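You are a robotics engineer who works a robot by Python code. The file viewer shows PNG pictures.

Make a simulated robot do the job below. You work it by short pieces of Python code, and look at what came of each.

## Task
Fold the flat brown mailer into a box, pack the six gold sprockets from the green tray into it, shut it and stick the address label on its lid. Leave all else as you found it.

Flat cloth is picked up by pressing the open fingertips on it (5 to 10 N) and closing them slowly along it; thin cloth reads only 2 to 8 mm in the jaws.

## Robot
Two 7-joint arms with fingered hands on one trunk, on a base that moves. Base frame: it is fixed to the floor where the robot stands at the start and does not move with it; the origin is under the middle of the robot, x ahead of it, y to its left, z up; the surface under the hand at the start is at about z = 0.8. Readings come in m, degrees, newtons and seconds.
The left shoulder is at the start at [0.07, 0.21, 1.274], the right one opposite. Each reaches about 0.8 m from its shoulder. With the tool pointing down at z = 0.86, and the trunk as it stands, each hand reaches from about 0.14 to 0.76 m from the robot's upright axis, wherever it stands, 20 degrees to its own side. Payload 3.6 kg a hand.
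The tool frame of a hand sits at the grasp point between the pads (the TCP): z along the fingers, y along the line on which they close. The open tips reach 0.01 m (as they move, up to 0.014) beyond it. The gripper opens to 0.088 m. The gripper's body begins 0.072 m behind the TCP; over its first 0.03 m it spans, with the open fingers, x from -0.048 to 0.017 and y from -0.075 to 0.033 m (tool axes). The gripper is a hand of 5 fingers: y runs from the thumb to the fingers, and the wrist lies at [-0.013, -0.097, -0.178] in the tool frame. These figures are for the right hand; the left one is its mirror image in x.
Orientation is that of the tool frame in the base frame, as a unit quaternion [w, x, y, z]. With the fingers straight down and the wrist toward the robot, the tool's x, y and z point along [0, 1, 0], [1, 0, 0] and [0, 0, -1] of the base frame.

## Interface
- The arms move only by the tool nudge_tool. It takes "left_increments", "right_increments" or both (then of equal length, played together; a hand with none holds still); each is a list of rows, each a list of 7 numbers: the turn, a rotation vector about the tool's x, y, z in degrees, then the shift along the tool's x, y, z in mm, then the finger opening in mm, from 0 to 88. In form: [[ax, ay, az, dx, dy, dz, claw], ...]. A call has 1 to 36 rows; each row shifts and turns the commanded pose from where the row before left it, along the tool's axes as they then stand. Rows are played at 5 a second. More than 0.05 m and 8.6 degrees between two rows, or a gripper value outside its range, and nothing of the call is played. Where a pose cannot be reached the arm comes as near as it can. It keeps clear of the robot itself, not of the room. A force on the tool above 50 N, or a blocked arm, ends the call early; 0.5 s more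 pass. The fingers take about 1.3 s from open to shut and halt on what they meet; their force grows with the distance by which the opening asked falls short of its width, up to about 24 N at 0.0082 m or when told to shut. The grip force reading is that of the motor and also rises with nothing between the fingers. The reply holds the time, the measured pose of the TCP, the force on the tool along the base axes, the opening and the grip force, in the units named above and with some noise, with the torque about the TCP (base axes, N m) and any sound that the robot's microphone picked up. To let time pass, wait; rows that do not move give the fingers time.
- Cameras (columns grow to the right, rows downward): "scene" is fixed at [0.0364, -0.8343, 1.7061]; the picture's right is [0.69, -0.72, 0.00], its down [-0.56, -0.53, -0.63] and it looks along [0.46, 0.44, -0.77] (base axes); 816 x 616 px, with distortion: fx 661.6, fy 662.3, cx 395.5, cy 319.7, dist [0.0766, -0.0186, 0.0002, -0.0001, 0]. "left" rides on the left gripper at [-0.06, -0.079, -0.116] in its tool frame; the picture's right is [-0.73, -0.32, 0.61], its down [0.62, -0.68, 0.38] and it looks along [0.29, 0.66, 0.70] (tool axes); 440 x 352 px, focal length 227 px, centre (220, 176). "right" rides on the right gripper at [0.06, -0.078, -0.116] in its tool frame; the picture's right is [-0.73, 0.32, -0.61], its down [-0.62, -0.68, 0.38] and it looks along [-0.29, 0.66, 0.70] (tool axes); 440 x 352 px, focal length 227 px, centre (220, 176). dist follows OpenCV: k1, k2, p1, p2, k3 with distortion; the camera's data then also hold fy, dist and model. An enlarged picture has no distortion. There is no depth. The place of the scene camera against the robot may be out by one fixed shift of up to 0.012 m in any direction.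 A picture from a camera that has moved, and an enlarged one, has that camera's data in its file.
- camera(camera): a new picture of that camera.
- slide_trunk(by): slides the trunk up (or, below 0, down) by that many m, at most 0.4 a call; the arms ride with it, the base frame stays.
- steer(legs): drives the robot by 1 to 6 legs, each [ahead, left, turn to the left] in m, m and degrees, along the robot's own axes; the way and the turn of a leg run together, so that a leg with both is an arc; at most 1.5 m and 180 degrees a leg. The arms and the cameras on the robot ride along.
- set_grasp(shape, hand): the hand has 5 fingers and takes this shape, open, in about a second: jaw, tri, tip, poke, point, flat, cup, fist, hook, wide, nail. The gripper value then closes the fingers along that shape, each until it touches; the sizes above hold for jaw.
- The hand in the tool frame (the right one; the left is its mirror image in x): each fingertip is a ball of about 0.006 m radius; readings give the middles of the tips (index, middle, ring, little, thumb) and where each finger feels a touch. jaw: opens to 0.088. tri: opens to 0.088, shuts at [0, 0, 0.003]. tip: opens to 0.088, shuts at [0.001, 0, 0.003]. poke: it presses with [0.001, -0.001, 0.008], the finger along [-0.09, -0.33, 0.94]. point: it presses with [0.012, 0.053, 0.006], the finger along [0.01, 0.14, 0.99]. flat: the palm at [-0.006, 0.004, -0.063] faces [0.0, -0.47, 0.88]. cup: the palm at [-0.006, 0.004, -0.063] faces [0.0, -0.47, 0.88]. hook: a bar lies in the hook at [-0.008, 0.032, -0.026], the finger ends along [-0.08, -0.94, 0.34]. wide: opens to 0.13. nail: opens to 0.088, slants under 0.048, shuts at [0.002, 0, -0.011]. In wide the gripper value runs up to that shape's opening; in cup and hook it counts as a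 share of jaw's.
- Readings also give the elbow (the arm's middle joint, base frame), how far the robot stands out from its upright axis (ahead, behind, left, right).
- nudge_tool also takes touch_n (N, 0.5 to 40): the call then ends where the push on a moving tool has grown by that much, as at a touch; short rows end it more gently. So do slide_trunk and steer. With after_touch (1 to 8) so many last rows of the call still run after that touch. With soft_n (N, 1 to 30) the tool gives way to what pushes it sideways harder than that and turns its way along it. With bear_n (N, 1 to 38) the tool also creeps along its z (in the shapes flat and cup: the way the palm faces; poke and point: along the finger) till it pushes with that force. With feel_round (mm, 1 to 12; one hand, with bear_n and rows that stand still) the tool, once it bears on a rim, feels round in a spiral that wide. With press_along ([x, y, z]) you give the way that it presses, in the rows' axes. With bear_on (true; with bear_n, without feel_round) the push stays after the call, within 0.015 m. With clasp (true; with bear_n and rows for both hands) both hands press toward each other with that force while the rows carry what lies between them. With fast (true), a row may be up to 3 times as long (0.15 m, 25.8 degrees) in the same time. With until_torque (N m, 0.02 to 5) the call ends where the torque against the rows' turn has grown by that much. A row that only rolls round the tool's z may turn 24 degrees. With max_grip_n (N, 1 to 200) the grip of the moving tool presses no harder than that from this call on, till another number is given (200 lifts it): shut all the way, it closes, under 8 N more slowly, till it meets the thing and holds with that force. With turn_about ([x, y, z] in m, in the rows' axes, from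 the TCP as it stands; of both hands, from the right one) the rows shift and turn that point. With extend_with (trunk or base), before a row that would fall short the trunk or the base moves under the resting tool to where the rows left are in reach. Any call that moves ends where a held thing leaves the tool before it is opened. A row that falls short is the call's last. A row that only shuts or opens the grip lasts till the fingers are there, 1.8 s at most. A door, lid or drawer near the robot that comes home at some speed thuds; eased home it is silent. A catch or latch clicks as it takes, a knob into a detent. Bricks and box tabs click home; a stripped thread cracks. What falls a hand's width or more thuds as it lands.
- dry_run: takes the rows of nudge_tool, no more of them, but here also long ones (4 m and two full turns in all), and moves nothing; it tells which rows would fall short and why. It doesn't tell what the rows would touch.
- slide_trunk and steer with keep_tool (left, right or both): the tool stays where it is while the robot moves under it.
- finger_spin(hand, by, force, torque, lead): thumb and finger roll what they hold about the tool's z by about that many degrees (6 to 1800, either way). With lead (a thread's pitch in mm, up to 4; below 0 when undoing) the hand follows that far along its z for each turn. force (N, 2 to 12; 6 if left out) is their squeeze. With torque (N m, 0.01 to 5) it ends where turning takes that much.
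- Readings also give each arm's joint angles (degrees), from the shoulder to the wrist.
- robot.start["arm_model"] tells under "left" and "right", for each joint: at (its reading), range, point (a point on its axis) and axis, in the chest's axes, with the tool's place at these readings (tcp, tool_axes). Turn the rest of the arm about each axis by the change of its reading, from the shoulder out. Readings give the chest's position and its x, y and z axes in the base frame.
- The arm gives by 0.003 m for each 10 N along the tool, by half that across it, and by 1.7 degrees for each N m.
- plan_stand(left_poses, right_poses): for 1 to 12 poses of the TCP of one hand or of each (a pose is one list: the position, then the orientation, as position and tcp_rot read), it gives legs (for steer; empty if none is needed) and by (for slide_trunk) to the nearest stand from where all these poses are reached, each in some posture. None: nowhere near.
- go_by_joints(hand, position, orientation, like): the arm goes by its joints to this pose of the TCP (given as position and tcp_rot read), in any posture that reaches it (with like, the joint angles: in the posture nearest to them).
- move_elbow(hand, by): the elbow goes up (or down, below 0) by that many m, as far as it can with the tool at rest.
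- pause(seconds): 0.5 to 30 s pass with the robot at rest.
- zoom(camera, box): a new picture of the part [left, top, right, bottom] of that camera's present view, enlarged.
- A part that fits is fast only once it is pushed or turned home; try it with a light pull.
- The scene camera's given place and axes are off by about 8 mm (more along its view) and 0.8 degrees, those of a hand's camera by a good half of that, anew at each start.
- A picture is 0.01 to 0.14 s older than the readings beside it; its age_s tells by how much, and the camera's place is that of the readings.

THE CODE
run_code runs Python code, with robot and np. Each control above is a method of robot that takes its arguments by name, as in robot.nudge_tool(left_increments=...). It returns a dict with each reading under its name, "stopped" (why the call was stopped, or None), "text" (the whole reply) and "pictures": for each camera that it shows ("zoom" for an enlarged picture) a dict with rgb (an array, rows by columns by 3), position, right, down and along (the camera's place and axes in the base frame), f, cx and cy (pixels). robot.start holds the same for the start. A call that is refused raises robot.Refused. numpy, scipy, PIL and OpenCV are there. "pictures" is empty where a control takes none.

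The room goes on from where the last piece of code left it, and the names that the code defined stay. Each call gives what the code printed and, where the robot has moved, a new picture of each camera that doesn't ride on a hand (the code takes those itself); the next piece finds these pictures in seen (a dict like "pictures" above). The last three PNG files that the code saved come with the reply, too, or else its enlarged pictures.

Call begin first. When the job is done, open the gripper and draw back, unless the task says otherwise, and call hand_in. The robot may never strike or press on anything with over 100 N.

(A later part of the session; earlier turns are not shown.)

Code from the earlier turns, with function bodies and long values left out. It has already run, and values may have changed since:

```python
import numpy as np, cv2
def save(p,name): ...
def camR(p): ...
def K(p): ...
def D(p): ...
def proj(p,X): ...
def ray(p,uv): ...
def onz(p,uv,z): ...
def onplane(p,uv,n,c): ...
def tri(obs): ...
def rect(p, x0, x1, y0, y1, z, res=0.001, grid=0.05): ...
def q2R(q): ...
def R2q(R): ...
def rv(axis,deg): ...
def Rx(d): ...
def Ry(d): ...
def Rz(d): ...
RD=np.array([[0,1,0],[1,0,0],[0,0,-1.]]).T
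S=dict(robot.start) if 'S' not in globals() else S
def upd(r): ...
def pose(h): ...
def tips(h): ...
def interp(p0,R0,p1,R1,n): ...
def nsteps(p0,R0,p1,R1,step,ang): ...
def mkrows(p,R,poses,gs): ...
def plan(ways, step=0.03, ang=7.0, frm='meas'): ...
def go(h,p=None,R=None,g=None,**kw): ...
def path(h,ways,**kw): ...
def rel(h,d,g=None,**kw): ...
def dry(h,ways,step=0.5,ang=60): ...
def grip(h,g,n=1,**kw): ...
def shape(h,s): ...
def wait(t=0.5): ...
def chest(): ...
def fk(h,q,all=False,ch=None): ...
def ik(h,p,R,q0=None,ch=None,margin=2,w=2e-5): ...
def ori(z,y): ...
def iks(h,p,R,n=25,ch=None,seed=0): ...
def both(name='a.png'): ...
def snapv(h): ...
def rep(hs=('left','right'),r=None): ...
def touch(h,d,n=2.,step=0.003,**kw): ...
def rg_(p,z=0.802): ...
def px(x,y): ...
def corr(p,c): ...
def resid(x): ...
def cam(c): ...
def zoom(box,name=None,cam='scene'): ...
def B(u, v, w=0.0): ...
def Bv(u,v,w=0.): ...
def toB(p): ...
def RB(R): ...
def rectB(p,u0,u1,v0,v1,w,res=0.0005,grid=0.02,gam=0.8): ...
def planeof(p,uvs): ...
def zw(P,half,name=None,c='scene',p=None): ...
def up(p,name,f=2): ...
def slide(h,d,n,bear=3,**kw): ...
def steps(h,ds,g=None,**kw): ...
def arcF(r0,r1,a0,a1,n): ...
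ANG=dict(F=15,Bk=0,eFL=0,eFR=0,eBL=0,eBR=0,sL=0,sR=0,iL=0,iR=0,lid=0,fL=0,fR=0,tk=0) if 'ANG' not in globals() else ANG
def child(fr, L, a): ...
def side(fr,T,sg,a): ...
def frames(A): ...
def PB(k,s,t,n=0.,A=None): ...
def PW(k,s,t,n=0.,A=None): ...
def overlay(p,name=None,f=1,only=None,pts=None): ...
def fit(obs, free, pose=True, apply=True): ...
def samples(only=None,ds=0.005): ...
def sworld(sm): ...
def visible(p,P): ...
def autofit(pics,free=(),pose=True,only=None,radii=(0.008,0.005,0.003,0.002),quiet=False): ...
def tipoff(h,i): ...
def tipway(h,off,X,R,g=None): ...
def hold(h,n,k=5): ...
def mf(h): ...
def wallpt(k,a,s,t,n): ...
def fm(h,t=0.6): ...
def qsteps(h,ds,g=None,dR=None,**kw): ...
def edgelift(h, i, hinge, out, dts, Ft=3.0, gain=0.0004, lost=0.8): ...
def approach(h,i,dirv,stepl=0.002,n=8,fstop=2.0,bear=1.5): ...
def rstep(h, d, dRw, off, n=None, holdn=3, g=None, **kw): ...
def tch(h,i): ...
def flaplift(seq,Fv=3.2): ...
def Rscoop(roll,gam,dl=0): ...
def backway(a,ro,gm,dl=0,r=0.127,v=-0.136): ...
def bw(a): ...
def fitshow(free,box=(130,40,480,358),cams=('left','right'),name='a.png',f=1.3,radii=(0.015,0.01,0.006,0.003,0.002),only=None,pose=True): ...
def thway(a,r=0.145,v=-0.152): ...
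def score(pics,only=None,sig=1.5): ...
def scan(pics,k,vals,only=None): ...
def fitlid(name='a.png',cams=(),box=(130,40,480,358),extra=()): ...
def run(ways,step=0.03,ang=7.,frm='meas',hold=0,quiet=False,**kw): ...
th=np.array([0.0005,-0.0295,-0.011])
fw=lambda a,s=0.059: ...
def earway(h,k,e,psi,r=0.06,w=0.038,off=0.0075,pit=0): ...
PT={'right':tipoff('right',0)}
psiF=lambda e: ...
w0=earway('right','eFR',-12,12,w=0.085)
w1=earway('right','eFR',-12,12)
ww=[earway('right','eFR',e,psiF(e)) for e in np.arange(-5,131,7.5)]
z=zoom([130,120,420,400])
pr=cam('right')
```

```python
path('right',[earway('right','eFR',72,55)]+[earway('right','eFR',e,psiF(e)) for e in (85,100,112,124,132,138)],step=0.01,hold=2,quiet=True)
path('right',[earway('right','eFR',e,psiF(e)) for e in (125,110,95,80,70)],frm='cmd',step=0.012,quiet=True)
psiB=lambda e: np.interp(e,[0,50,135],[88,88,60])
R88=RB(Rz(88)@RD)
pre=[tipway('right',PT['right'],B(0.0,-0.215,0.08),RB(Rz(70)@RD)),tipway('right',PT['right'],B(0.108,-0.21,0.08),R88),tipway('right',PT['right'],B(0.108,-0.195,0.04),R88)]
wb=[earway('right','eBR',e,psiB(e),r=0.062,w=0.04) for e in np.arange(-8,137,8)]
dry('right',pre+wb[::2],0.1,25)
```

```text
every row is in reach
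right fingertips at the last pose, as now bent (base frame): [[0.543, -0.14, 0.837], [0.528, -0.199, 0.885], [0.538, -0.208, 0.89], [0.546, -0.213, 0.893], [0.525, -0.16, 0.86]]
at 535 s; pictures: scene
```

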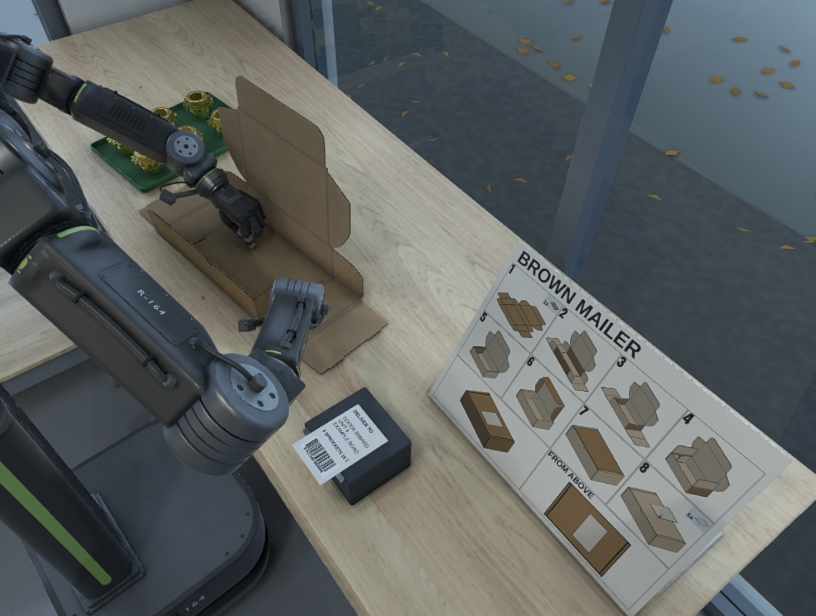

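```python
path('right',pre,quiet=True,step=0.02)
path('right',wb[:7],hold=3,frm='cmd',step=0.008); print(mf('right'))
path('right',wb[7:],hold=3,frm='cmd',step=0.008); print(mf('right'))
path('right',[earway('right','eBR',e,psiB(e),r=0.062,w=0.04) for e in (125,110,95,80,68)]+[tipway('right',PT['right'],B(0.0,-0.20,0.10),RB(Rz(65)@RD))],frm='cmd',step=0.012,hold=1,quiet=True)
ANG.update(Bk=89,eBR=92,eFR=95)
z=zoom([130,120,420,400]); pr=cam('right'); scan([z,pr],'Bk',np.arange(76,100,1.0),['Bk','lid','fR','fL']); scan([z,pr],'eBR',np.arange(60,125,2.0),['eBR']); autofit([z,pr],['F','Bk','lid','eFR','eBR'],radii=(0.006,0.004,0.002)); overlay(z,'b.png',1.3); overlay(pr,'c.png',2)
```

```text
R p [ 0.5631 -0.2859  0.8366] F [2.2, -0.5, 0.5] op 0.0 gf 0.1 J [ 40  43 -60  69  99 -63 -86]
   stop: None | left_mean force: [0.61, 0.53, 18.51] ; left_touch: [[-0.0031, 0.0072, 0.0088], -, -, -, -] ; right_mean force: [2.43, -0.68, 0.18] ; right_touch: [[0.0161, 0.0575, -0.0017], -, -, -, -]
[ 2.4567 -0.5761  0.18  ]
R p [ 0.5244 -0.1892  0.8379] F [0.2, -0.6, 0.7] op 0.0 gf 0.1 J [ 31  47 -65  98  66 -40 -26]
   stop: None | left_mean force: [0.8, 0.43, 18.24] ; left_touch: [[-0.0033, 0.0054, 0.0092], -, -, -, -] ; right_mean force: [-0.26, -0.94, 0.3] ; right_touch: [[0.0074, 0.0596, -0.0028], -, -, -, -]
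[-0.2198 -0.9502  0.3   ]
fit n 706 med 0.73 moved [0.2 0.9] -0.24 c [ 0.5127 -0.0447  0.8   ] yaw -2.67 {'F': 87.9, 'Bk': 87.7, 'lid': 0.7, 'eFR': 95.7, 'eBR': 87.2}
at 551 s; pictures: scene, b.png, c.png
```

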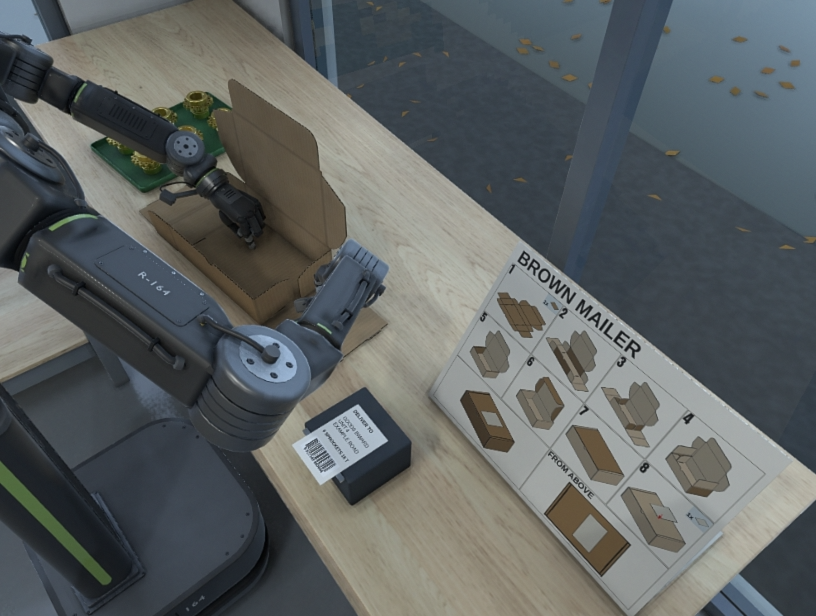

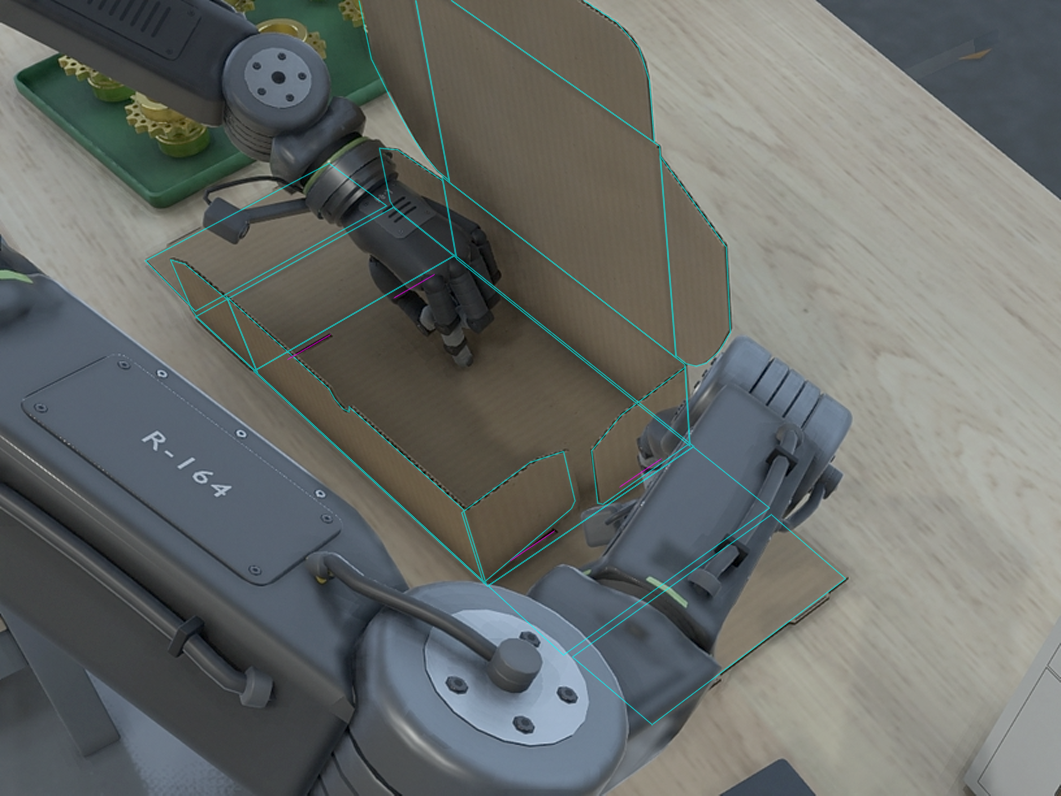

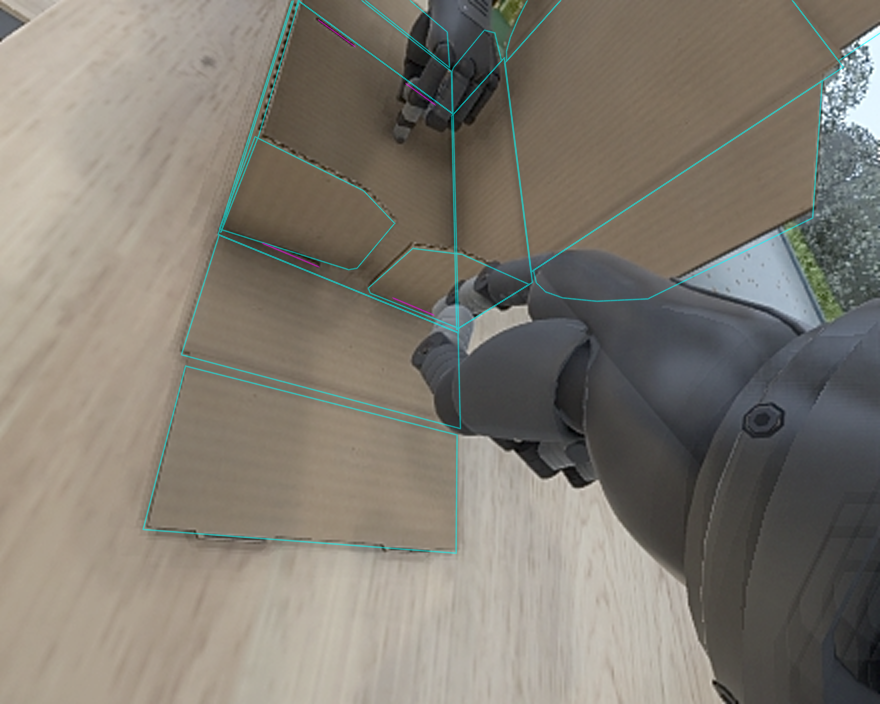

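```python
path('right',[earway('right','eBR',e,psiB(e),r=0.062,w=0.04) for e in (70,85,100,115,128,138,145)],step=0.01,hold=2,quiet=True)
path('right',[earway('right','eBR',e,psiB(e),r=0.062,w=0.04) for e in (130,112,95,80,70)]+[tipway('right',PT['right'],B(0.0,-0.20,0.10),RB(Rz(65)@RD))],frm='cmd',step=0.012,hold=1,quiet=True)
ANG['eBR']=95; z=zoom([130,120,420,400]); pr=cam('right'); autofit([z,pr],['F','Bk','lid','eFR','eBR'],radii=(0.008,0.004,0.002)); overlay(pr,'c.png',2)
# left up and out, right in to hold
p,R=pose('left'); path('left',[(p+Bv(-0.01,0.02,0.08),R),(B(-0.05,0.19,0.13),RB(Rz(-35)@RD))],quiet=True)
shape('right','poke'); shape('left','point')
RH=RB(Rz(75)@Ry(-15)@RD); pkR=tipoff('right',0)
w=[tipway('right',pkR,B(0.0,-0.10,0.11),RH),tipway('right',pkR,B(0.005,0.0,0.10),RH),tipway('right',pkR,B(0.005,0.01,0.025),RH)]
dry('right',w,0.05,15)
```

```text
fit n 715 med 0.75 moved [0.1 0.5] 0.06 c [ 0.5128 -0.0441  0.8   ] yaw -2.62 {'F': 87.8, 'Bk': 85.0, 'lid': 0.6, 'eFR': 94.5, 'eBR': 95.2}
every row is in reach
right fingertips at the last pose, as now bent (base frame): [[0.518, -0.035, 0.824], [0.522, -0.051, 0.864], [0.534, -0.06, 0.871], [0.543, -0.065, 0.874], [0.511, -0.046, 0.86]]
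at 566 s; pictures: scene, c.png
```

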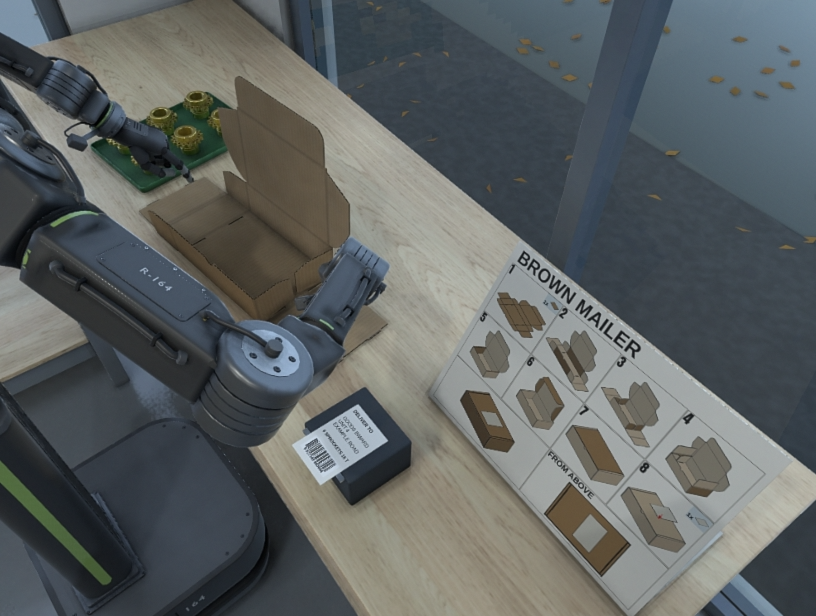

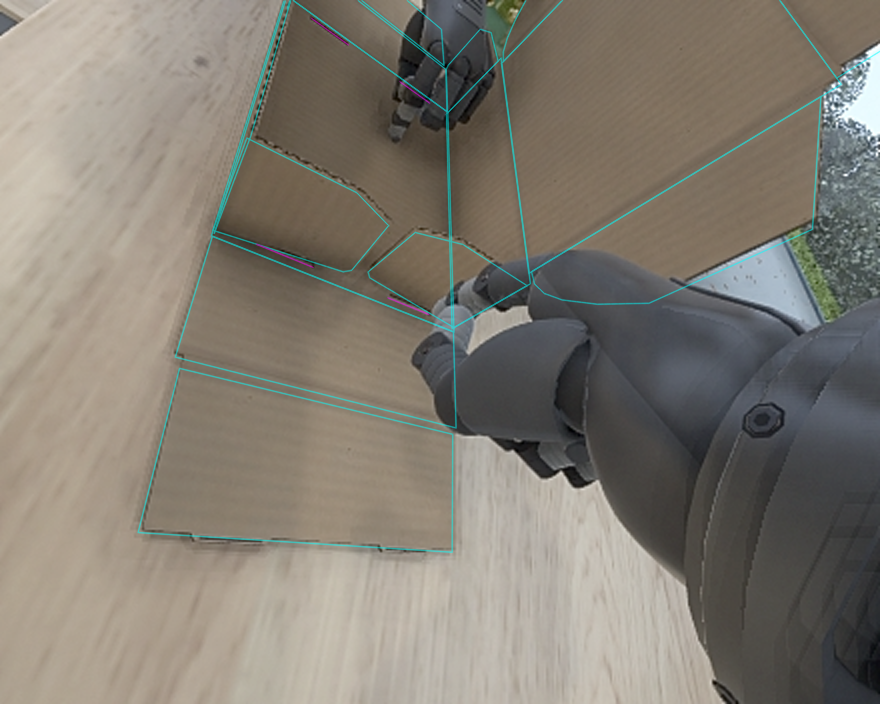

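```python
RH=RB(Rz(75)@Ry(-9)@RD)
path('right',[tipway('right',pkR,B(0.0,-0.10,0.11),RH),tipway('right',pkR,B(0.005,0.0,0.10),RH),tipway('right',pkR,B(0.005,0.01,0.025),RH)],quiet=True)
touch('right',(0,0,-0.03),3,step=0.002,quiet=True); hold('right',16,8)
PT['left']=tipoff('left',0); print(PT['left'])
z=zoom([130,120,420,400]); autofit([z,cam('left')],['F','Bk','lid'],radii=(0.006,0.004,0.002))
w0=earway('left','eFL',-14,12,w=0.088); w1=earway('left','eFL',-14,12)
ww=[earway('left','eFL',e,psiF(e)) for e in list(np.arange(-5,131,7.5))+[137]]
dry('left',[w0,w1]+ww[::2],0.1,25)
```

```text
R p [ 0.5207 -0.0362  0.812 ] F [-2.0, 1.2, 16.2] op 0.0 gf 0.1 J [ 34  28 -73  86  71 -35 -40]
   stop: None | left_mean force: [0.06, 0.03, -0.02] ; right_mean force: [-1.41, 1.38, 14.9] ; right_touch: [[0.0044, 0.0031, 0.0093], -, -, -, -]
[-0.012   0.0526  0.0002]
fit n 654 med 0.95 moved [0.2 0.5] 0.12 c [ 0.513  -0.0437  0.8   ] yaw -2.49 {'F': 88.5, 'Bk': 84.5, 'lid': 1.4}
every row is in reach
left fingertips at the last pose, as now bent (base frame): [[0.484, 0.053, 0.838], [0.501, 0.112, 0.886], [0.514, 0.114, 0.89], [0.524, 0.115, 0.894], [0.479, 0.079, 0.86]]
at 575 s; pictures: scene, 533_zoom.png
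```

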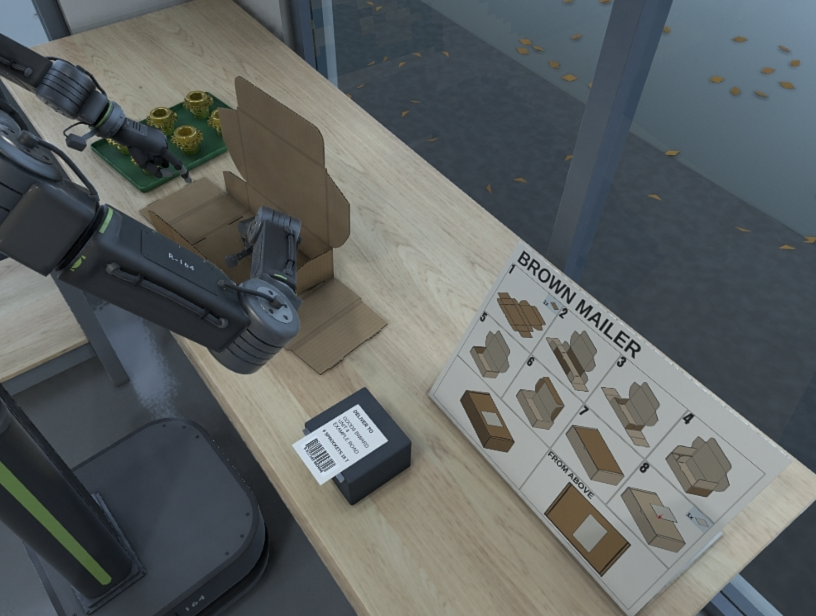

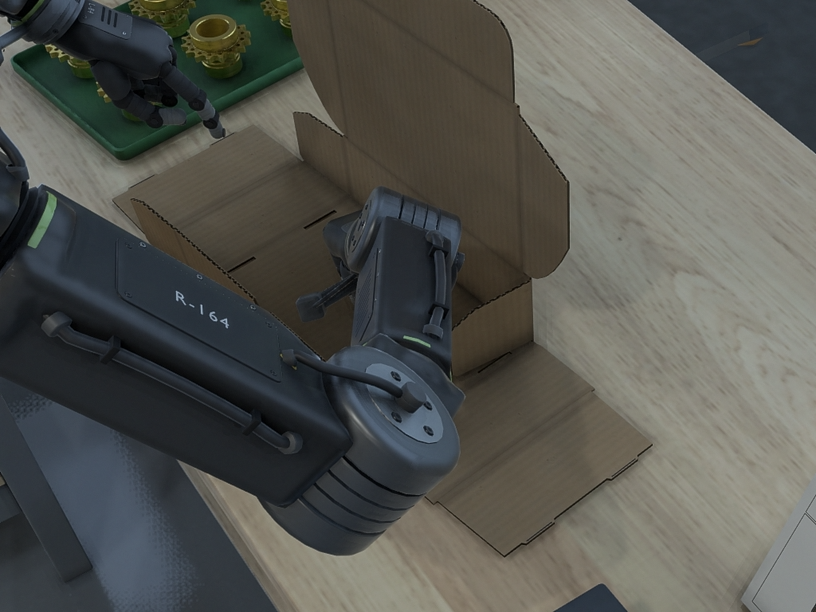

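```python
path('left',[w0,w1],quiet=True)
path('left',ww,hold=3,frm='cmd',step=0.008); print(mf('left'))
path('left',[earway('left','eFL',e,psiF(e)) for e in (125,110,95,80,70)],frm='cmd',step=0.012,quiet=True)
RM=RB(Rz(-88)@RD)
pre=[tipway('left',PT['left'],B(0.0,0.215,0.08),RB(Rz(-70)@RD)),tipway('left',PT['left'],B(0.11,0.21,0.08),RM),tipway('left',PT['left'],B(0.11,0.195,0.04),RM)]
wb=[earway('left','eBL',e,psiB(e),r=0.062,w=0.04) for e in np.arange(-8,146,8)]
r=dry('left',pre+wb[::2],0.1,25)
if 'every row' in r['text']:
    path('left',pre,quiet=True,step=0.02)
    path('left',wb,hold=3,frm='cmd',step=0.008); print(mf('left'))
    path('left',[earway('left','eBL',e,psiB(e),r=0.062,w=0.04) for e in (130,112,95,80,68)]+[tipway('left',PT['left'],B(0.0,0.20,0.10),RB(Rz(-65)@RD))],frm='cmd',step=0.012,hold=1,quiet=True)
    ANG.update(eFL=94,eBL=94,Bk=86)
z=zoom([130,120,420,400]); pl=cam('left'); scan([z],'Bk',np.arange(76,100,1.0),['Bk','lid','fR','fL']); autofit([z,pl],['F','Bk','lid','eFL','eBL'],radii=(0.01,0.006,0.004,0.002)); overlay(z,'b.png',1.3); overlay(pl,'c.png',2)
```

```text
L p [0.4903 0.1003 0.837 ] F [1.5, 0.9, 0.8] op 0.0001 gf 0.0 J [  68   53 -119  106   84  -17  -34]
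   stop: None | left_mean force: [0.41, 0.64, 0.04] ; left_touch: [[-0.0166, 0.0587, -0.0031], -, -, -, -] ; right_mean force: [-1.66, 0.33, 15.43] ; right_touch: [[0.0036, 0.004, 0.0077], -, -, -, -]
[0.3818 0.6572 0.04  ]
every row is in reach
left fingertips at the last pose, as now bent (base frame): [[0.553, 0.044, 0.84], [0.544, 0.105, 0.888], [0.555, 0.112, 0.892], [0.564, 0.117, 0.896], [0.539, 0.066, 0.862]]
L p [0.5458 0.0881 0.8405] F [-0.7, 1.3, -0.5] op 0.0806 gf 0.0 J [  55   53 -100  104   47  -24   15]
   stop: None | left_mean force: [-0.59, 1.08, 0.03] ; left_touch: [[-0.0095, 0.059, -0.0034], -, -, -, -] ; right_mean force: [-4.02, -6.98, 18.68] ; right_touch: [[0.0029, 0.0113, 0.0097], -, -, -, -]
[-0.6364  1.0533  0.03  ]
fit n 715 med 0.55 moved [-1.4 -6.6] -0.06 c [ 0.5113 -0.0502  0.8   ] yaw -2.55 {'F': 88.6, 'Bk': 85.4, 'lid': -0.0, 'eFL': 95.6, 'eBL': 97.0}
at 607 s; pictures: scene, b.png, c.png
```

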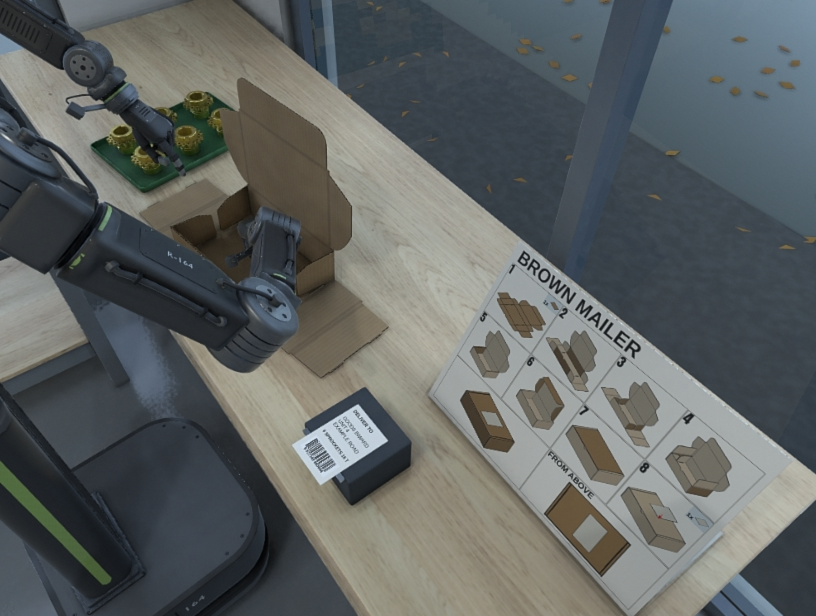

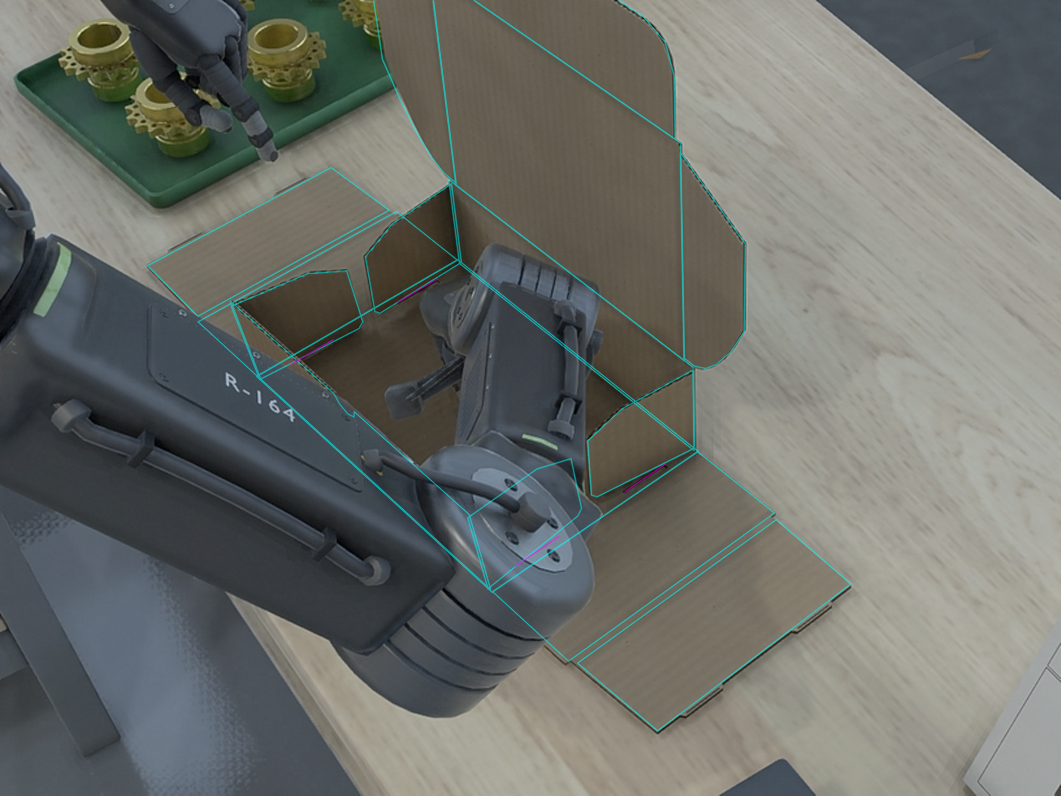

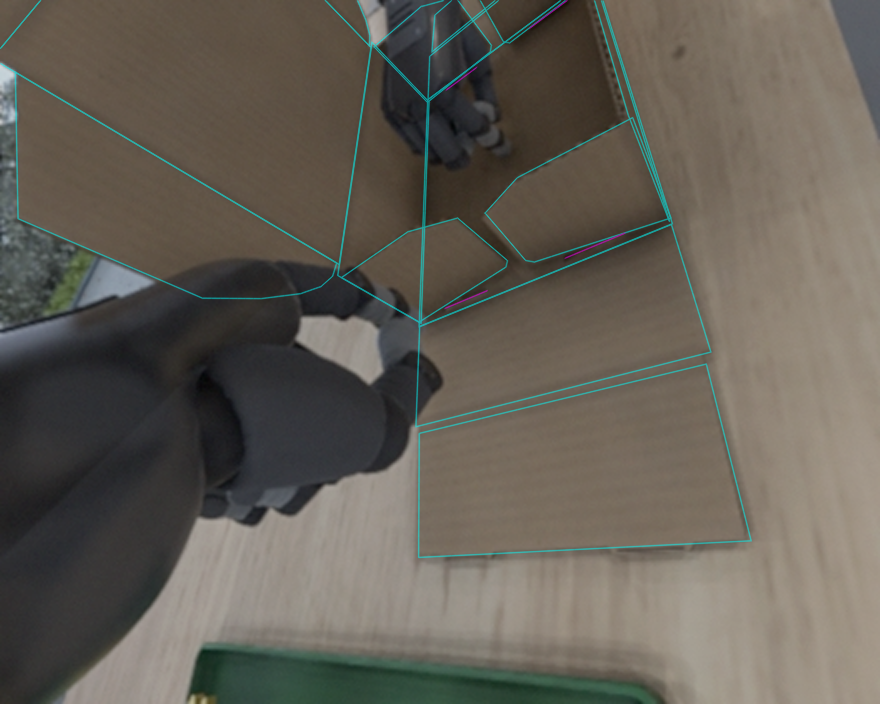

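```python
p,R=pose('right'); path('right',[(p+[0,0,0.1],R),(B(-0.01,-0.24,0.12),RB(Rz(80)@RD))],quiet=True)
shape('left','poke'); shape('right','nail')
def puthold(h,u,v,n=16,yaw=75,pit=9):
    sg=1 if h=='left' else -1; R=RB(Rz(-sg*yaw)@Ry(-pit)@RD); o=tipoff(h,0)
    path(h,[tipway(h,o,B(u,v,0.11),R),tipway(h,o,B(u,v,0.02),R)],quiet=True)
    touch(h,(0,0,-0.025),3,step=0.002,quiet=True); hold(h,n,8)
puthold('left',0.0,0.035,18)
RR=RB(Rz(90)@Ry(-8)@RD)
w=[tipway('right',th,B(0.0,-0.297,0.06),RR,46),tipway('right',th,B(0.0,-0.297,0.016),RR,46)]
dry('right',w,0.05,15); path('right',w,hold=1)
pr=cam('right'); z=zoom([130,120,420,400]); ANG['sR']=0; autofit([z,pr],['F','Bk','lid','sR','iR'],radii=(0.006,0.004,0.002)); overlay(pr,'a.png',2)
print(fk('right',S['right_joint angles'],True)[2][5],S['right_elbow'])
```

```text
L p [ 0.5166 -0.0137  0.8116] F [-3.1, 1.3, 19.0] op 0.0 gf 0.1 J [  54   38 -106   94   49  -11    5]
   stop: None | left_mean force: [-1.98, 0.13, 16.81] ; left_touch: [[-0.0038, 0.0019, 0.0072], -, -, -, -] ; right_mean force: [0.01, 0.15, 0.01]
every row is in reach
right fingertips at the last pose, as now bent (base frame): [[0.502, -0.266, 0.814], [0.506, -0.324, 0.848], [0.52, -0.328, 0.855], [0.53, -0.33, 0.859], [0.497, -0.364, 0.802]]
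R p [ 0.5003 -0.3141  0.8099] F [0.4, -1.0, -0.7] op 0.0456 gf 0.1 J [  32   49  -59   68  113  -63 -103]
   stop: None | left_touch: [[-0.0041, 0.0031, 0.0083], -, -, -, -]
fit n 684 med 0.56 moved [-1.1 -0.9] -0.02 c [ 0.5102 -0.0511  0.8   ] yaw -2.57 {'F': 89.5, 'Bk': 85.3, 'lid': -0.1, 'sR': 7.3, 'iR': -13.6}
[ 0.5064 -0.4353  0.9747] [0.2543, -0.4456, 1.1208]
at 623 s; pictures: scene, a.png
```

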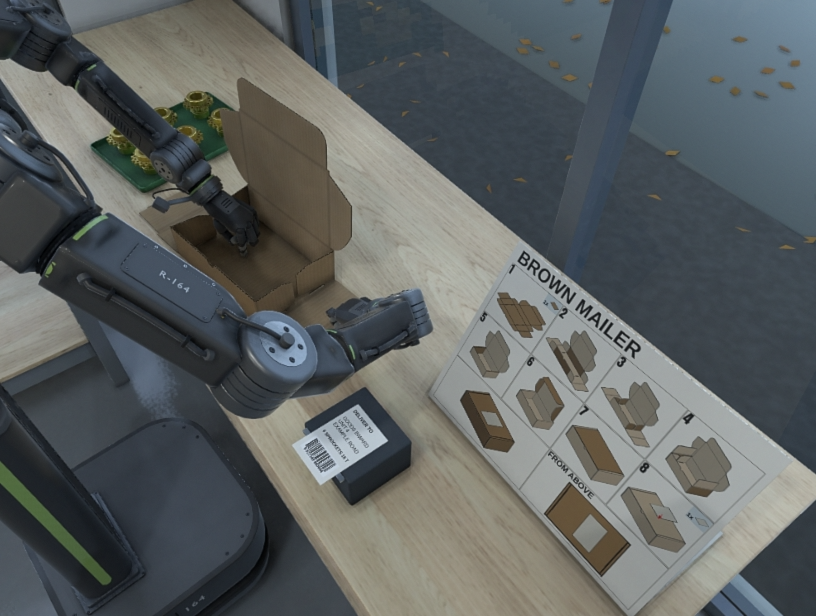

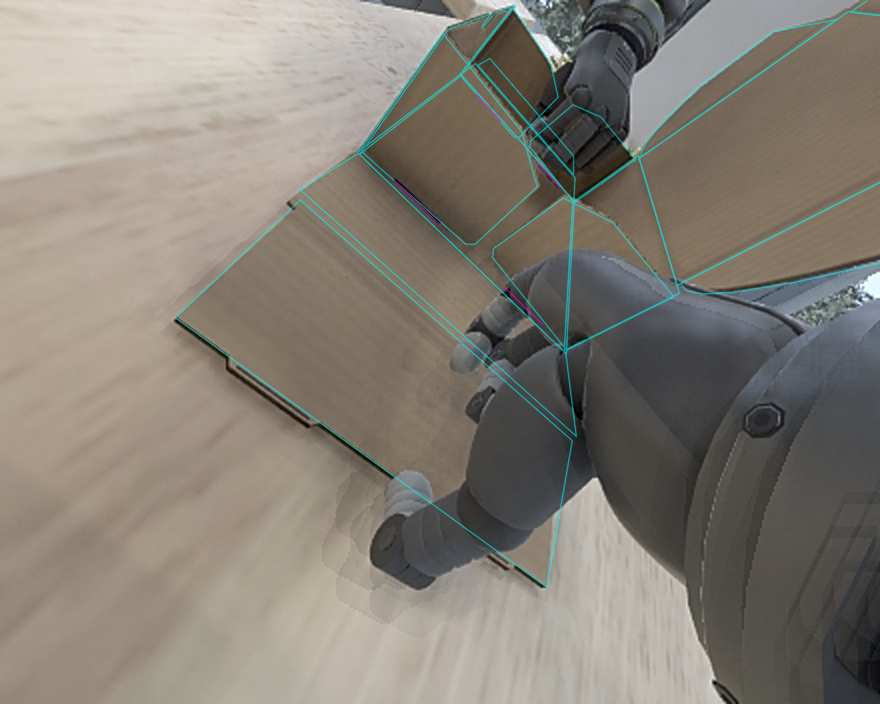

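```python
ANG.update(sR=0,iR=0)
touch('right',(0,0,-0.02),1.5,step=0.0015,quiet=True); print(toB(tips('right'))[[0,4]])
approach('right',4,[0,1,0],fstop=3.0,bear=2,n=10)
ok=edgelift('right',4,np.array([0,-0.132,0.001]),[0,-1,0],[0.001,0.002,0.002,0.002,0.003,0.004,0.005,0.005],Ft=5.,gain=0.0003)
up(zw(tips('right')[4],100,c='right'),'a.png')
```

```text
[[ 0.0017 -0.2358  0.014 ]
 [ 0.0008 -0.2923  0.0074]]
[ 0.0008 -0.2928  0.0052] [ 0.0057 -1.241   2.44  ] [-0.0031, -0.0256, -0.004]
[ 0.002  -0.2928  0.0059] [-0.0272  0.1589  0.72  ] [-0.0031, -0.0258, -0.0045]
[ 0.0016 -0.2897  0.005 ] [ 0.1693 -1.0935  2.77  ] [-0.0029, -0.0258, -0.0041]
[ 0.0016 -0.288   0.0052] [-0.1941 -1.25    1.34  ] [-0.0015, -0.0259, -0.0052]
[ 0.0011 -0.2869  0.0066] [-0.1278 -4.0598  3.37  ] [-0.001, -0.0262, -0.005]
a 2.2 r 0.1549 Fr 5.42 Ft 0.10 F [ 0.6 -5.4  0.3] [-0.0014, -0.0268, -0.005]
a 3.1 r 0.1555 Fr 5.68 Ft -0.34 F [-0.3 -5.7 -0. ] [-0.0008, -0.0269, -0.0058]
a 3.3 r 0.1555 Fr 5.66 Ft -0.31 F [-0.4 -5.7  0. ] [-0.0025, -0.0265, -0.0047]
a 4.7 r 0.1554 Fr 6.37 Ft -0.64 F [-0.2 -6.4 -0.1] [-0.0023, -0.0266, -0.0051]
a 5.7 r 0.1555 Fr 5.54 Ft -0.71 F [ 0.3 -5.6 -0.2] [-0.0022, -0.0254, -0.0035]
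a 7.5 r 0.1565 Fr 4.29 Ft -0.55 F [-0.3 -4.3  0. ] [-0.0021, -0.0262, -0.0044]
a 9.2 r 0.1577 Fr 4.70 Ft -0.60 F [-0.7 -4.7  0.2] [-0.002, -0.0276, -0.0045]
a 10.6 r 0.1566 Fr 5.21 Ft -0.70 F [ 0.1 -5.3  0.3] [-0.0027, -0.0264, -0.0042]
at 641 s; pictures: scene, a.png
```

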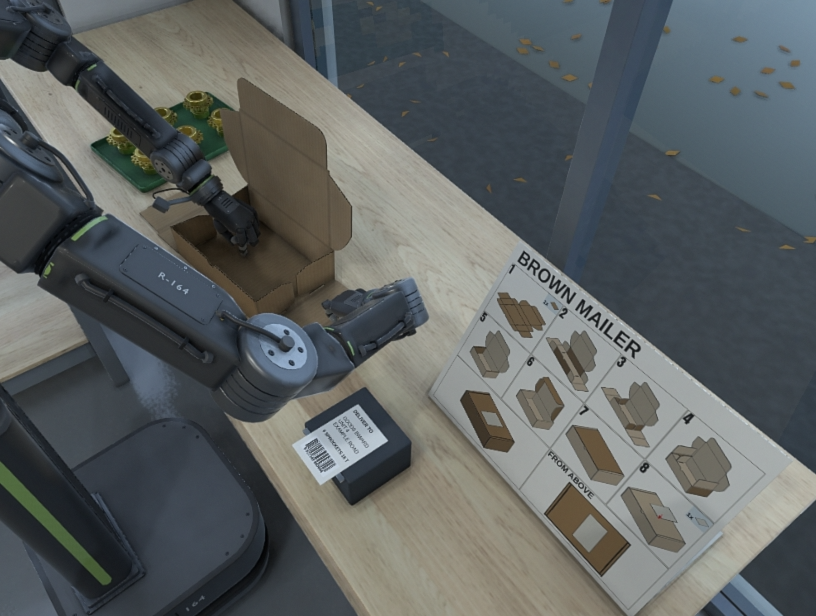

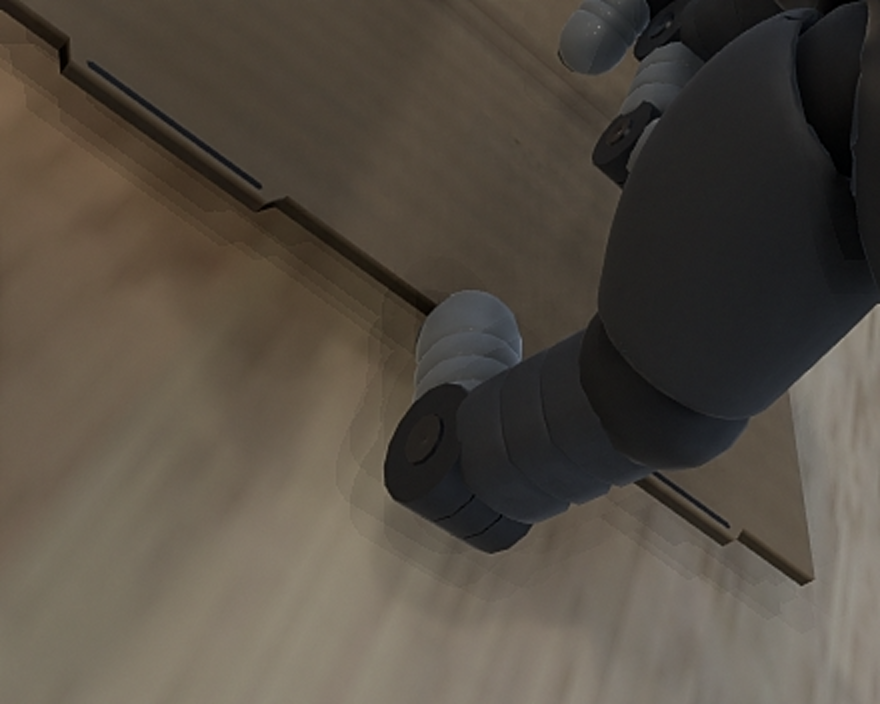

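```python
ok=edgelift('right',4,np.array([0,-0.132,0.001]),[0,-1,0],[0.006]*4+[0.007]*10,Ft=5.5,gain=0.0003)
pr=cam('right'); z=zoom([180,160,460,400]); ANG.update(sR=36,iR=12); autofit([z,pr],['sR','iR'],radii=(0.012,0.008,0.004,0.002),pose=False); overlay(pr,'a.png',2)
```

```text
a 13.3 r 0.1577 Fr 6.34 Ft -0.55 F [-0.2 -6.3  0.9] [-0.0027, -0.0264, -0.0042]
a 14.9 r 0.1573 Fr 4.19 Ft -0.47 F [ 0.3 -4.2  0.6] [-0.0026, -0.0263, -0.0031]
a 17.0 r 0.1559 Fr 4.48 Ft -0.68 F [-0.3 -4.5  0.7] [-0.0017, -0.0265, -0.0049]
a 19.6 r 0.1556 Fr 4.62 Ft -0.82 F [ 0.2 -4.6  0.8] [-0.0029, -0.027, -0.0039]
a 22.5 r 0.1547 Fr 4.21 Ft -0.67 F [-0.3 -4.1  1. ] [-0.0037, -0.026, -0.0044]
a 25.3 r 0.1540 Fr -0.29 Ft 0.16 F [0.3 0.3 0. ] None
lost
fit n 686 med 0.83 moved [0. 0.] 0.0 c [ 0.5102 -0.0511  0.8   ] yaw -2.57 {'sR': 40.4, 'iR': -2.7}
at 648 s; pictures: scene, a.png
```

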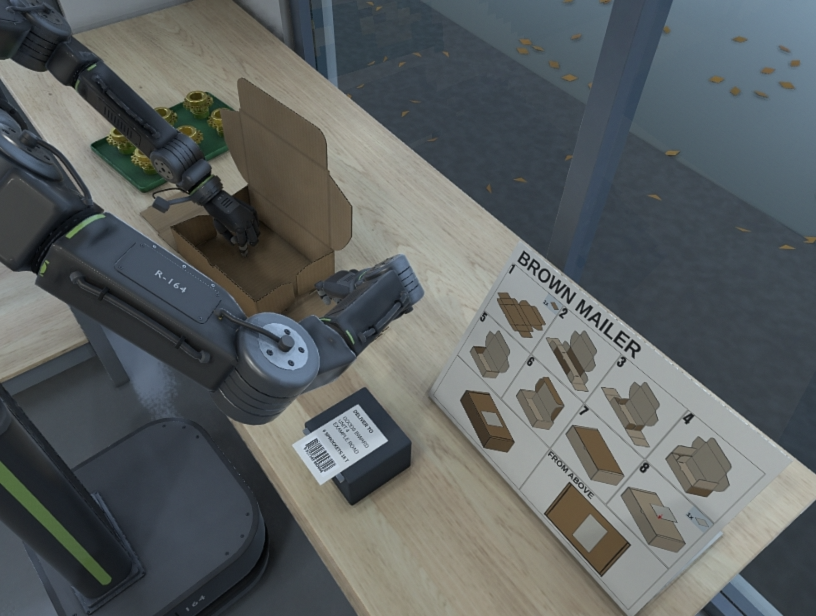

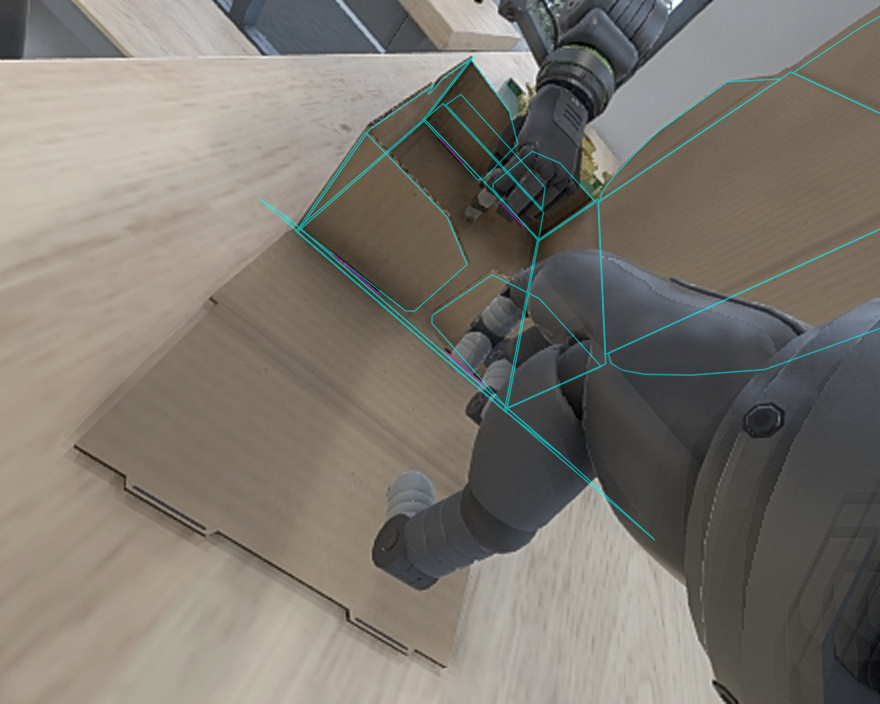

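```python
path('right',[tipway('right',th,B(0.0,-0.305,0.05),RR,46),tipway('right',th,B(0.0,-0.305,0.016),RR,46)],hold=2,quiet=True)
pr=cam('right'); ANG.update(sR=1,iR=4); autofit([pr,zoom([180,160,460,400])],['sR','iR'],radii=(0.006,0.004,0.002),only=['sR','iR','base','F','eFR','eBR']); overlay(pr,'a.png',2); print(PB('iR',0.0715,0))
up(zw(PW('iR',0.0715,-0.045),60,c='right'),'b.png')
```

```text
fit n 405 med 0.61 moved [ 0.2 -0.4] -0.12 c [ 0.5104 -0.0515  0.8   ] yaw -2.69 {'sR': 7.5, 'iR': -13.2}
[ 0.     -0.2825  0.0036]
at 649 s; pictures: scene, a.png, b.png
```

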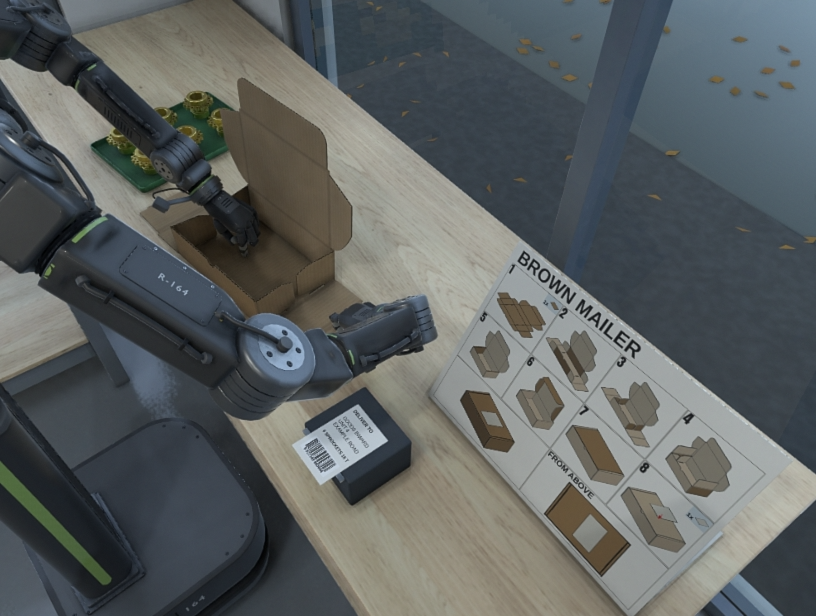

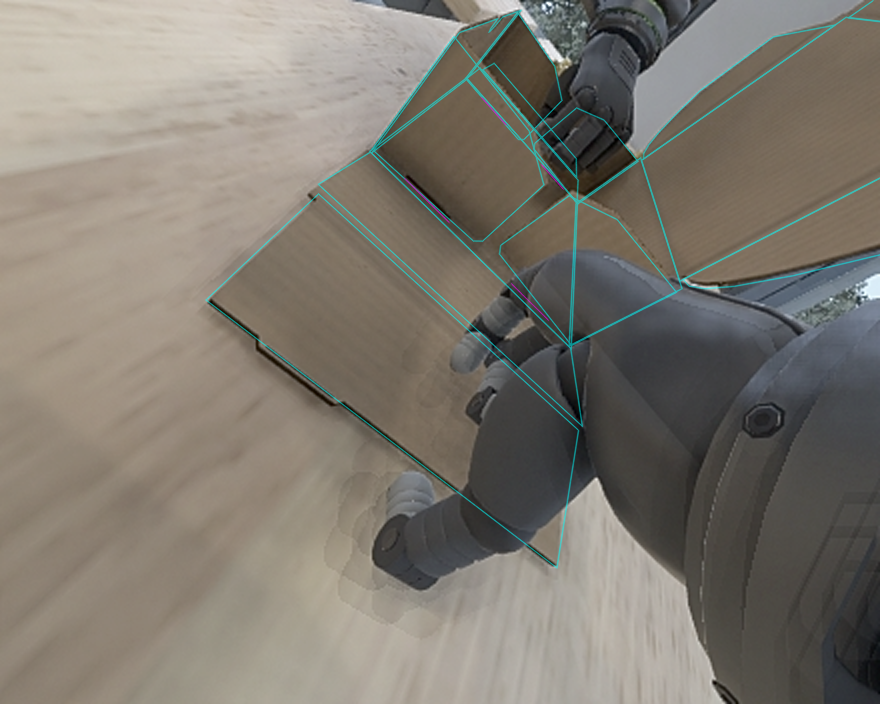

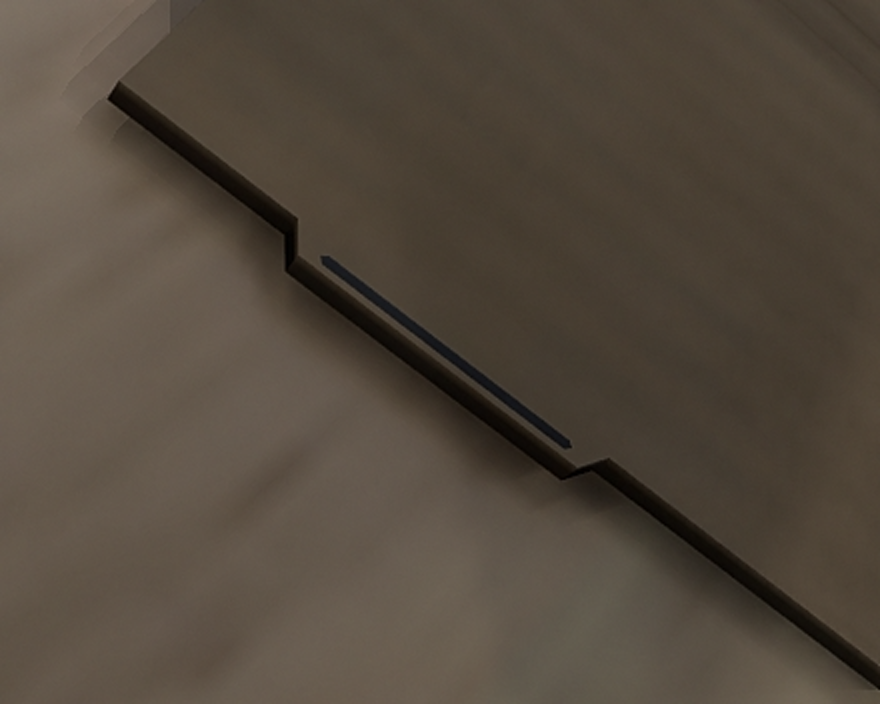

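```python
ANG.update(sR=0,iR=0)
def edgelift2(h,hinge,out,dts,Ft=8.,gain=0.00045,follow=0.5,ff=0.0):
    out=np.array(out,float); upv=np.array([0,0,1.]); f=mf(h); ax=Bv(*np.cross(out,upv)); NTT=np.array([0,-0.0262,-0.0045]); drp=0
    for dt in dts:
        X=toB(tips(h)[4])-hinge; a=np.arctan2(X@upv,X@out); r=np.hypot(X@upv,X@out); er=out*np.cos(a)+upv*np.sin(a)
        e=(f@er-Ft)*gain; drp=np.clip(drp+0.35*e,-0.0015,0.0003) if dt>0.004 else 0; dr=np.clip(e+drp,-0.0025,0.0008); a2=a+dt/r
        d=(r+dr)*(out*np.cos(a2)+upv*np.sin(a2))-r*er
        rstep(h,Bv(*d),rv(ax,np.degrees(dt/r)*follow*(a>0.06)),NTT); f=mf(h)
        X=toB(tips(h)[4])-hinge; a=np.arctan2(X@upv,X@out); er=out*np.cos(a)+upv*np.sin(a); et=-out*np.sin(a)+upv*np.cos(a)
        print('a %.1f r %.4f Fr %.2f Ft %.2f'%(np.degrees(a),np.hypot(X@upv,X@out),f@er,f@et),tch(h,4))
        if np.linalg.norm(f)<1.0: print('lost'); return False
    return True
hold('left',22,5)
path('right',[tipway('right',th,B(0.0,-0.294,0.012),RR,46)],quiet=True)
touch('right',(0,0,-0.02),1.5,step=0.0015,quiet=True)
approach('right',4,[0,1,0],fstop=3.5,bear=2,n=10)
ok=edgelift2('right',np.array([0,-0.132,0.001]),[0,-1,0],[0,0.001,0.002,0.002,0.003,0.004]+[0.006]*9,Ft=7.5)
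pr=cam('right'); up(pr,'a.png')
```

```text
L p [ 0.5144 -0.0126  0.8109] F [-1.8, 4.3, 22.0] op 0.0 gf 0.0 J [  54   38 -106   94   49  -11    5]
   stop: None | left_mean force: [-3.45, 4.09, 22.27] ; left_touch: [[-0.0041, 0.0054, 0.0096], -, -, -, -] ; right_mean force: [-0.23, -0.17, -0.09]
[ 0.0032 -0.2928  0.007 ] [-0.4104 -0.64    2.79  ] [-0.002, -0.0279, -0.0028]
[ 0.0015 -0.2879  0.0065] [-0.3966  0.1315 -0.04  ] None
[ 0.0025 -0.2885  0.0069] [-0.1247 -0.116   2.88  ] [-0.0022, -0.0256, -0.0049]
[ 0.003  -0.2881  0.007 ] [-0.7395 -2.1571  3.41  ] [-0.0006, -0.0262, -0.0055]
[ 0.0024 -0.2879  0.0072] [ 0.8383 -5.2664  0.56  ] [-0.001, -0.0271, -0.0061]
a 2.2 r 0.1563 Fr 7.03 Ft 1.01 [-0.0006, -0.0261, -0.0057]
a 2.2 r 0.1561 Fr 7.40 Ft 0.85 [-0.0012, -0.0255, -0.0053]
a 2.4 r 0.1567 Fr 8.97 Ft -0.46 [-0.0018, -0.0266, -0.0049]
a 3.6 r 0.1565 Fr 8.10 Ft -0.43 [-0.0022, -0.0251, -0.0052]
a 4.7 r 0.1547 Fr 9.15 Ft -0.71 [-0.0018, -0.0261, -0.0044]
a 6.0 r 0.1554 Fr 5.92 Ft -0.45 [-0.0024, -0.0263, -0.0043]
a 8.8 r 0.1543 Fr 6.54 Ft -0.78 [-0.0021, -0.027, -0.0037]
a 10.1 r 0.1547 Fr 7.84 Ft -0.04 [-0.0031, -0.0273, -0.0042]
a 13.3 r 0.1535 Fr 7.18 Ft -0.28 [-0.0019, -0.0262, -0.0037]
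a 15.6 r 0.1533 Fr 6.30 Ft 0.02 [-0.0033, -0.0262, -0.0041]
a 18.2 r 0.1524 Fr 6.71 Ft -0.31 [-0.0023, -0.0275, -0.0044]
a 21.4 r 0.1503 Fr 5.79 Ft -0.65 [-0.0027, -0.0244, -0.0041]
a 22.8 r 0.1500 Fr 4.66 Ft -0.39 [-0.0028, -0.027, -0.0044]
a 25.7 r 0.1446 Fr 5.27 Ft -0.07 [-0.0017, -0.0252, -0.0038]
a 27.9 r 0.1403 Fr -0.16 Ft 0.29 None
lost
at 677 s; pictures: scene, a.png
```

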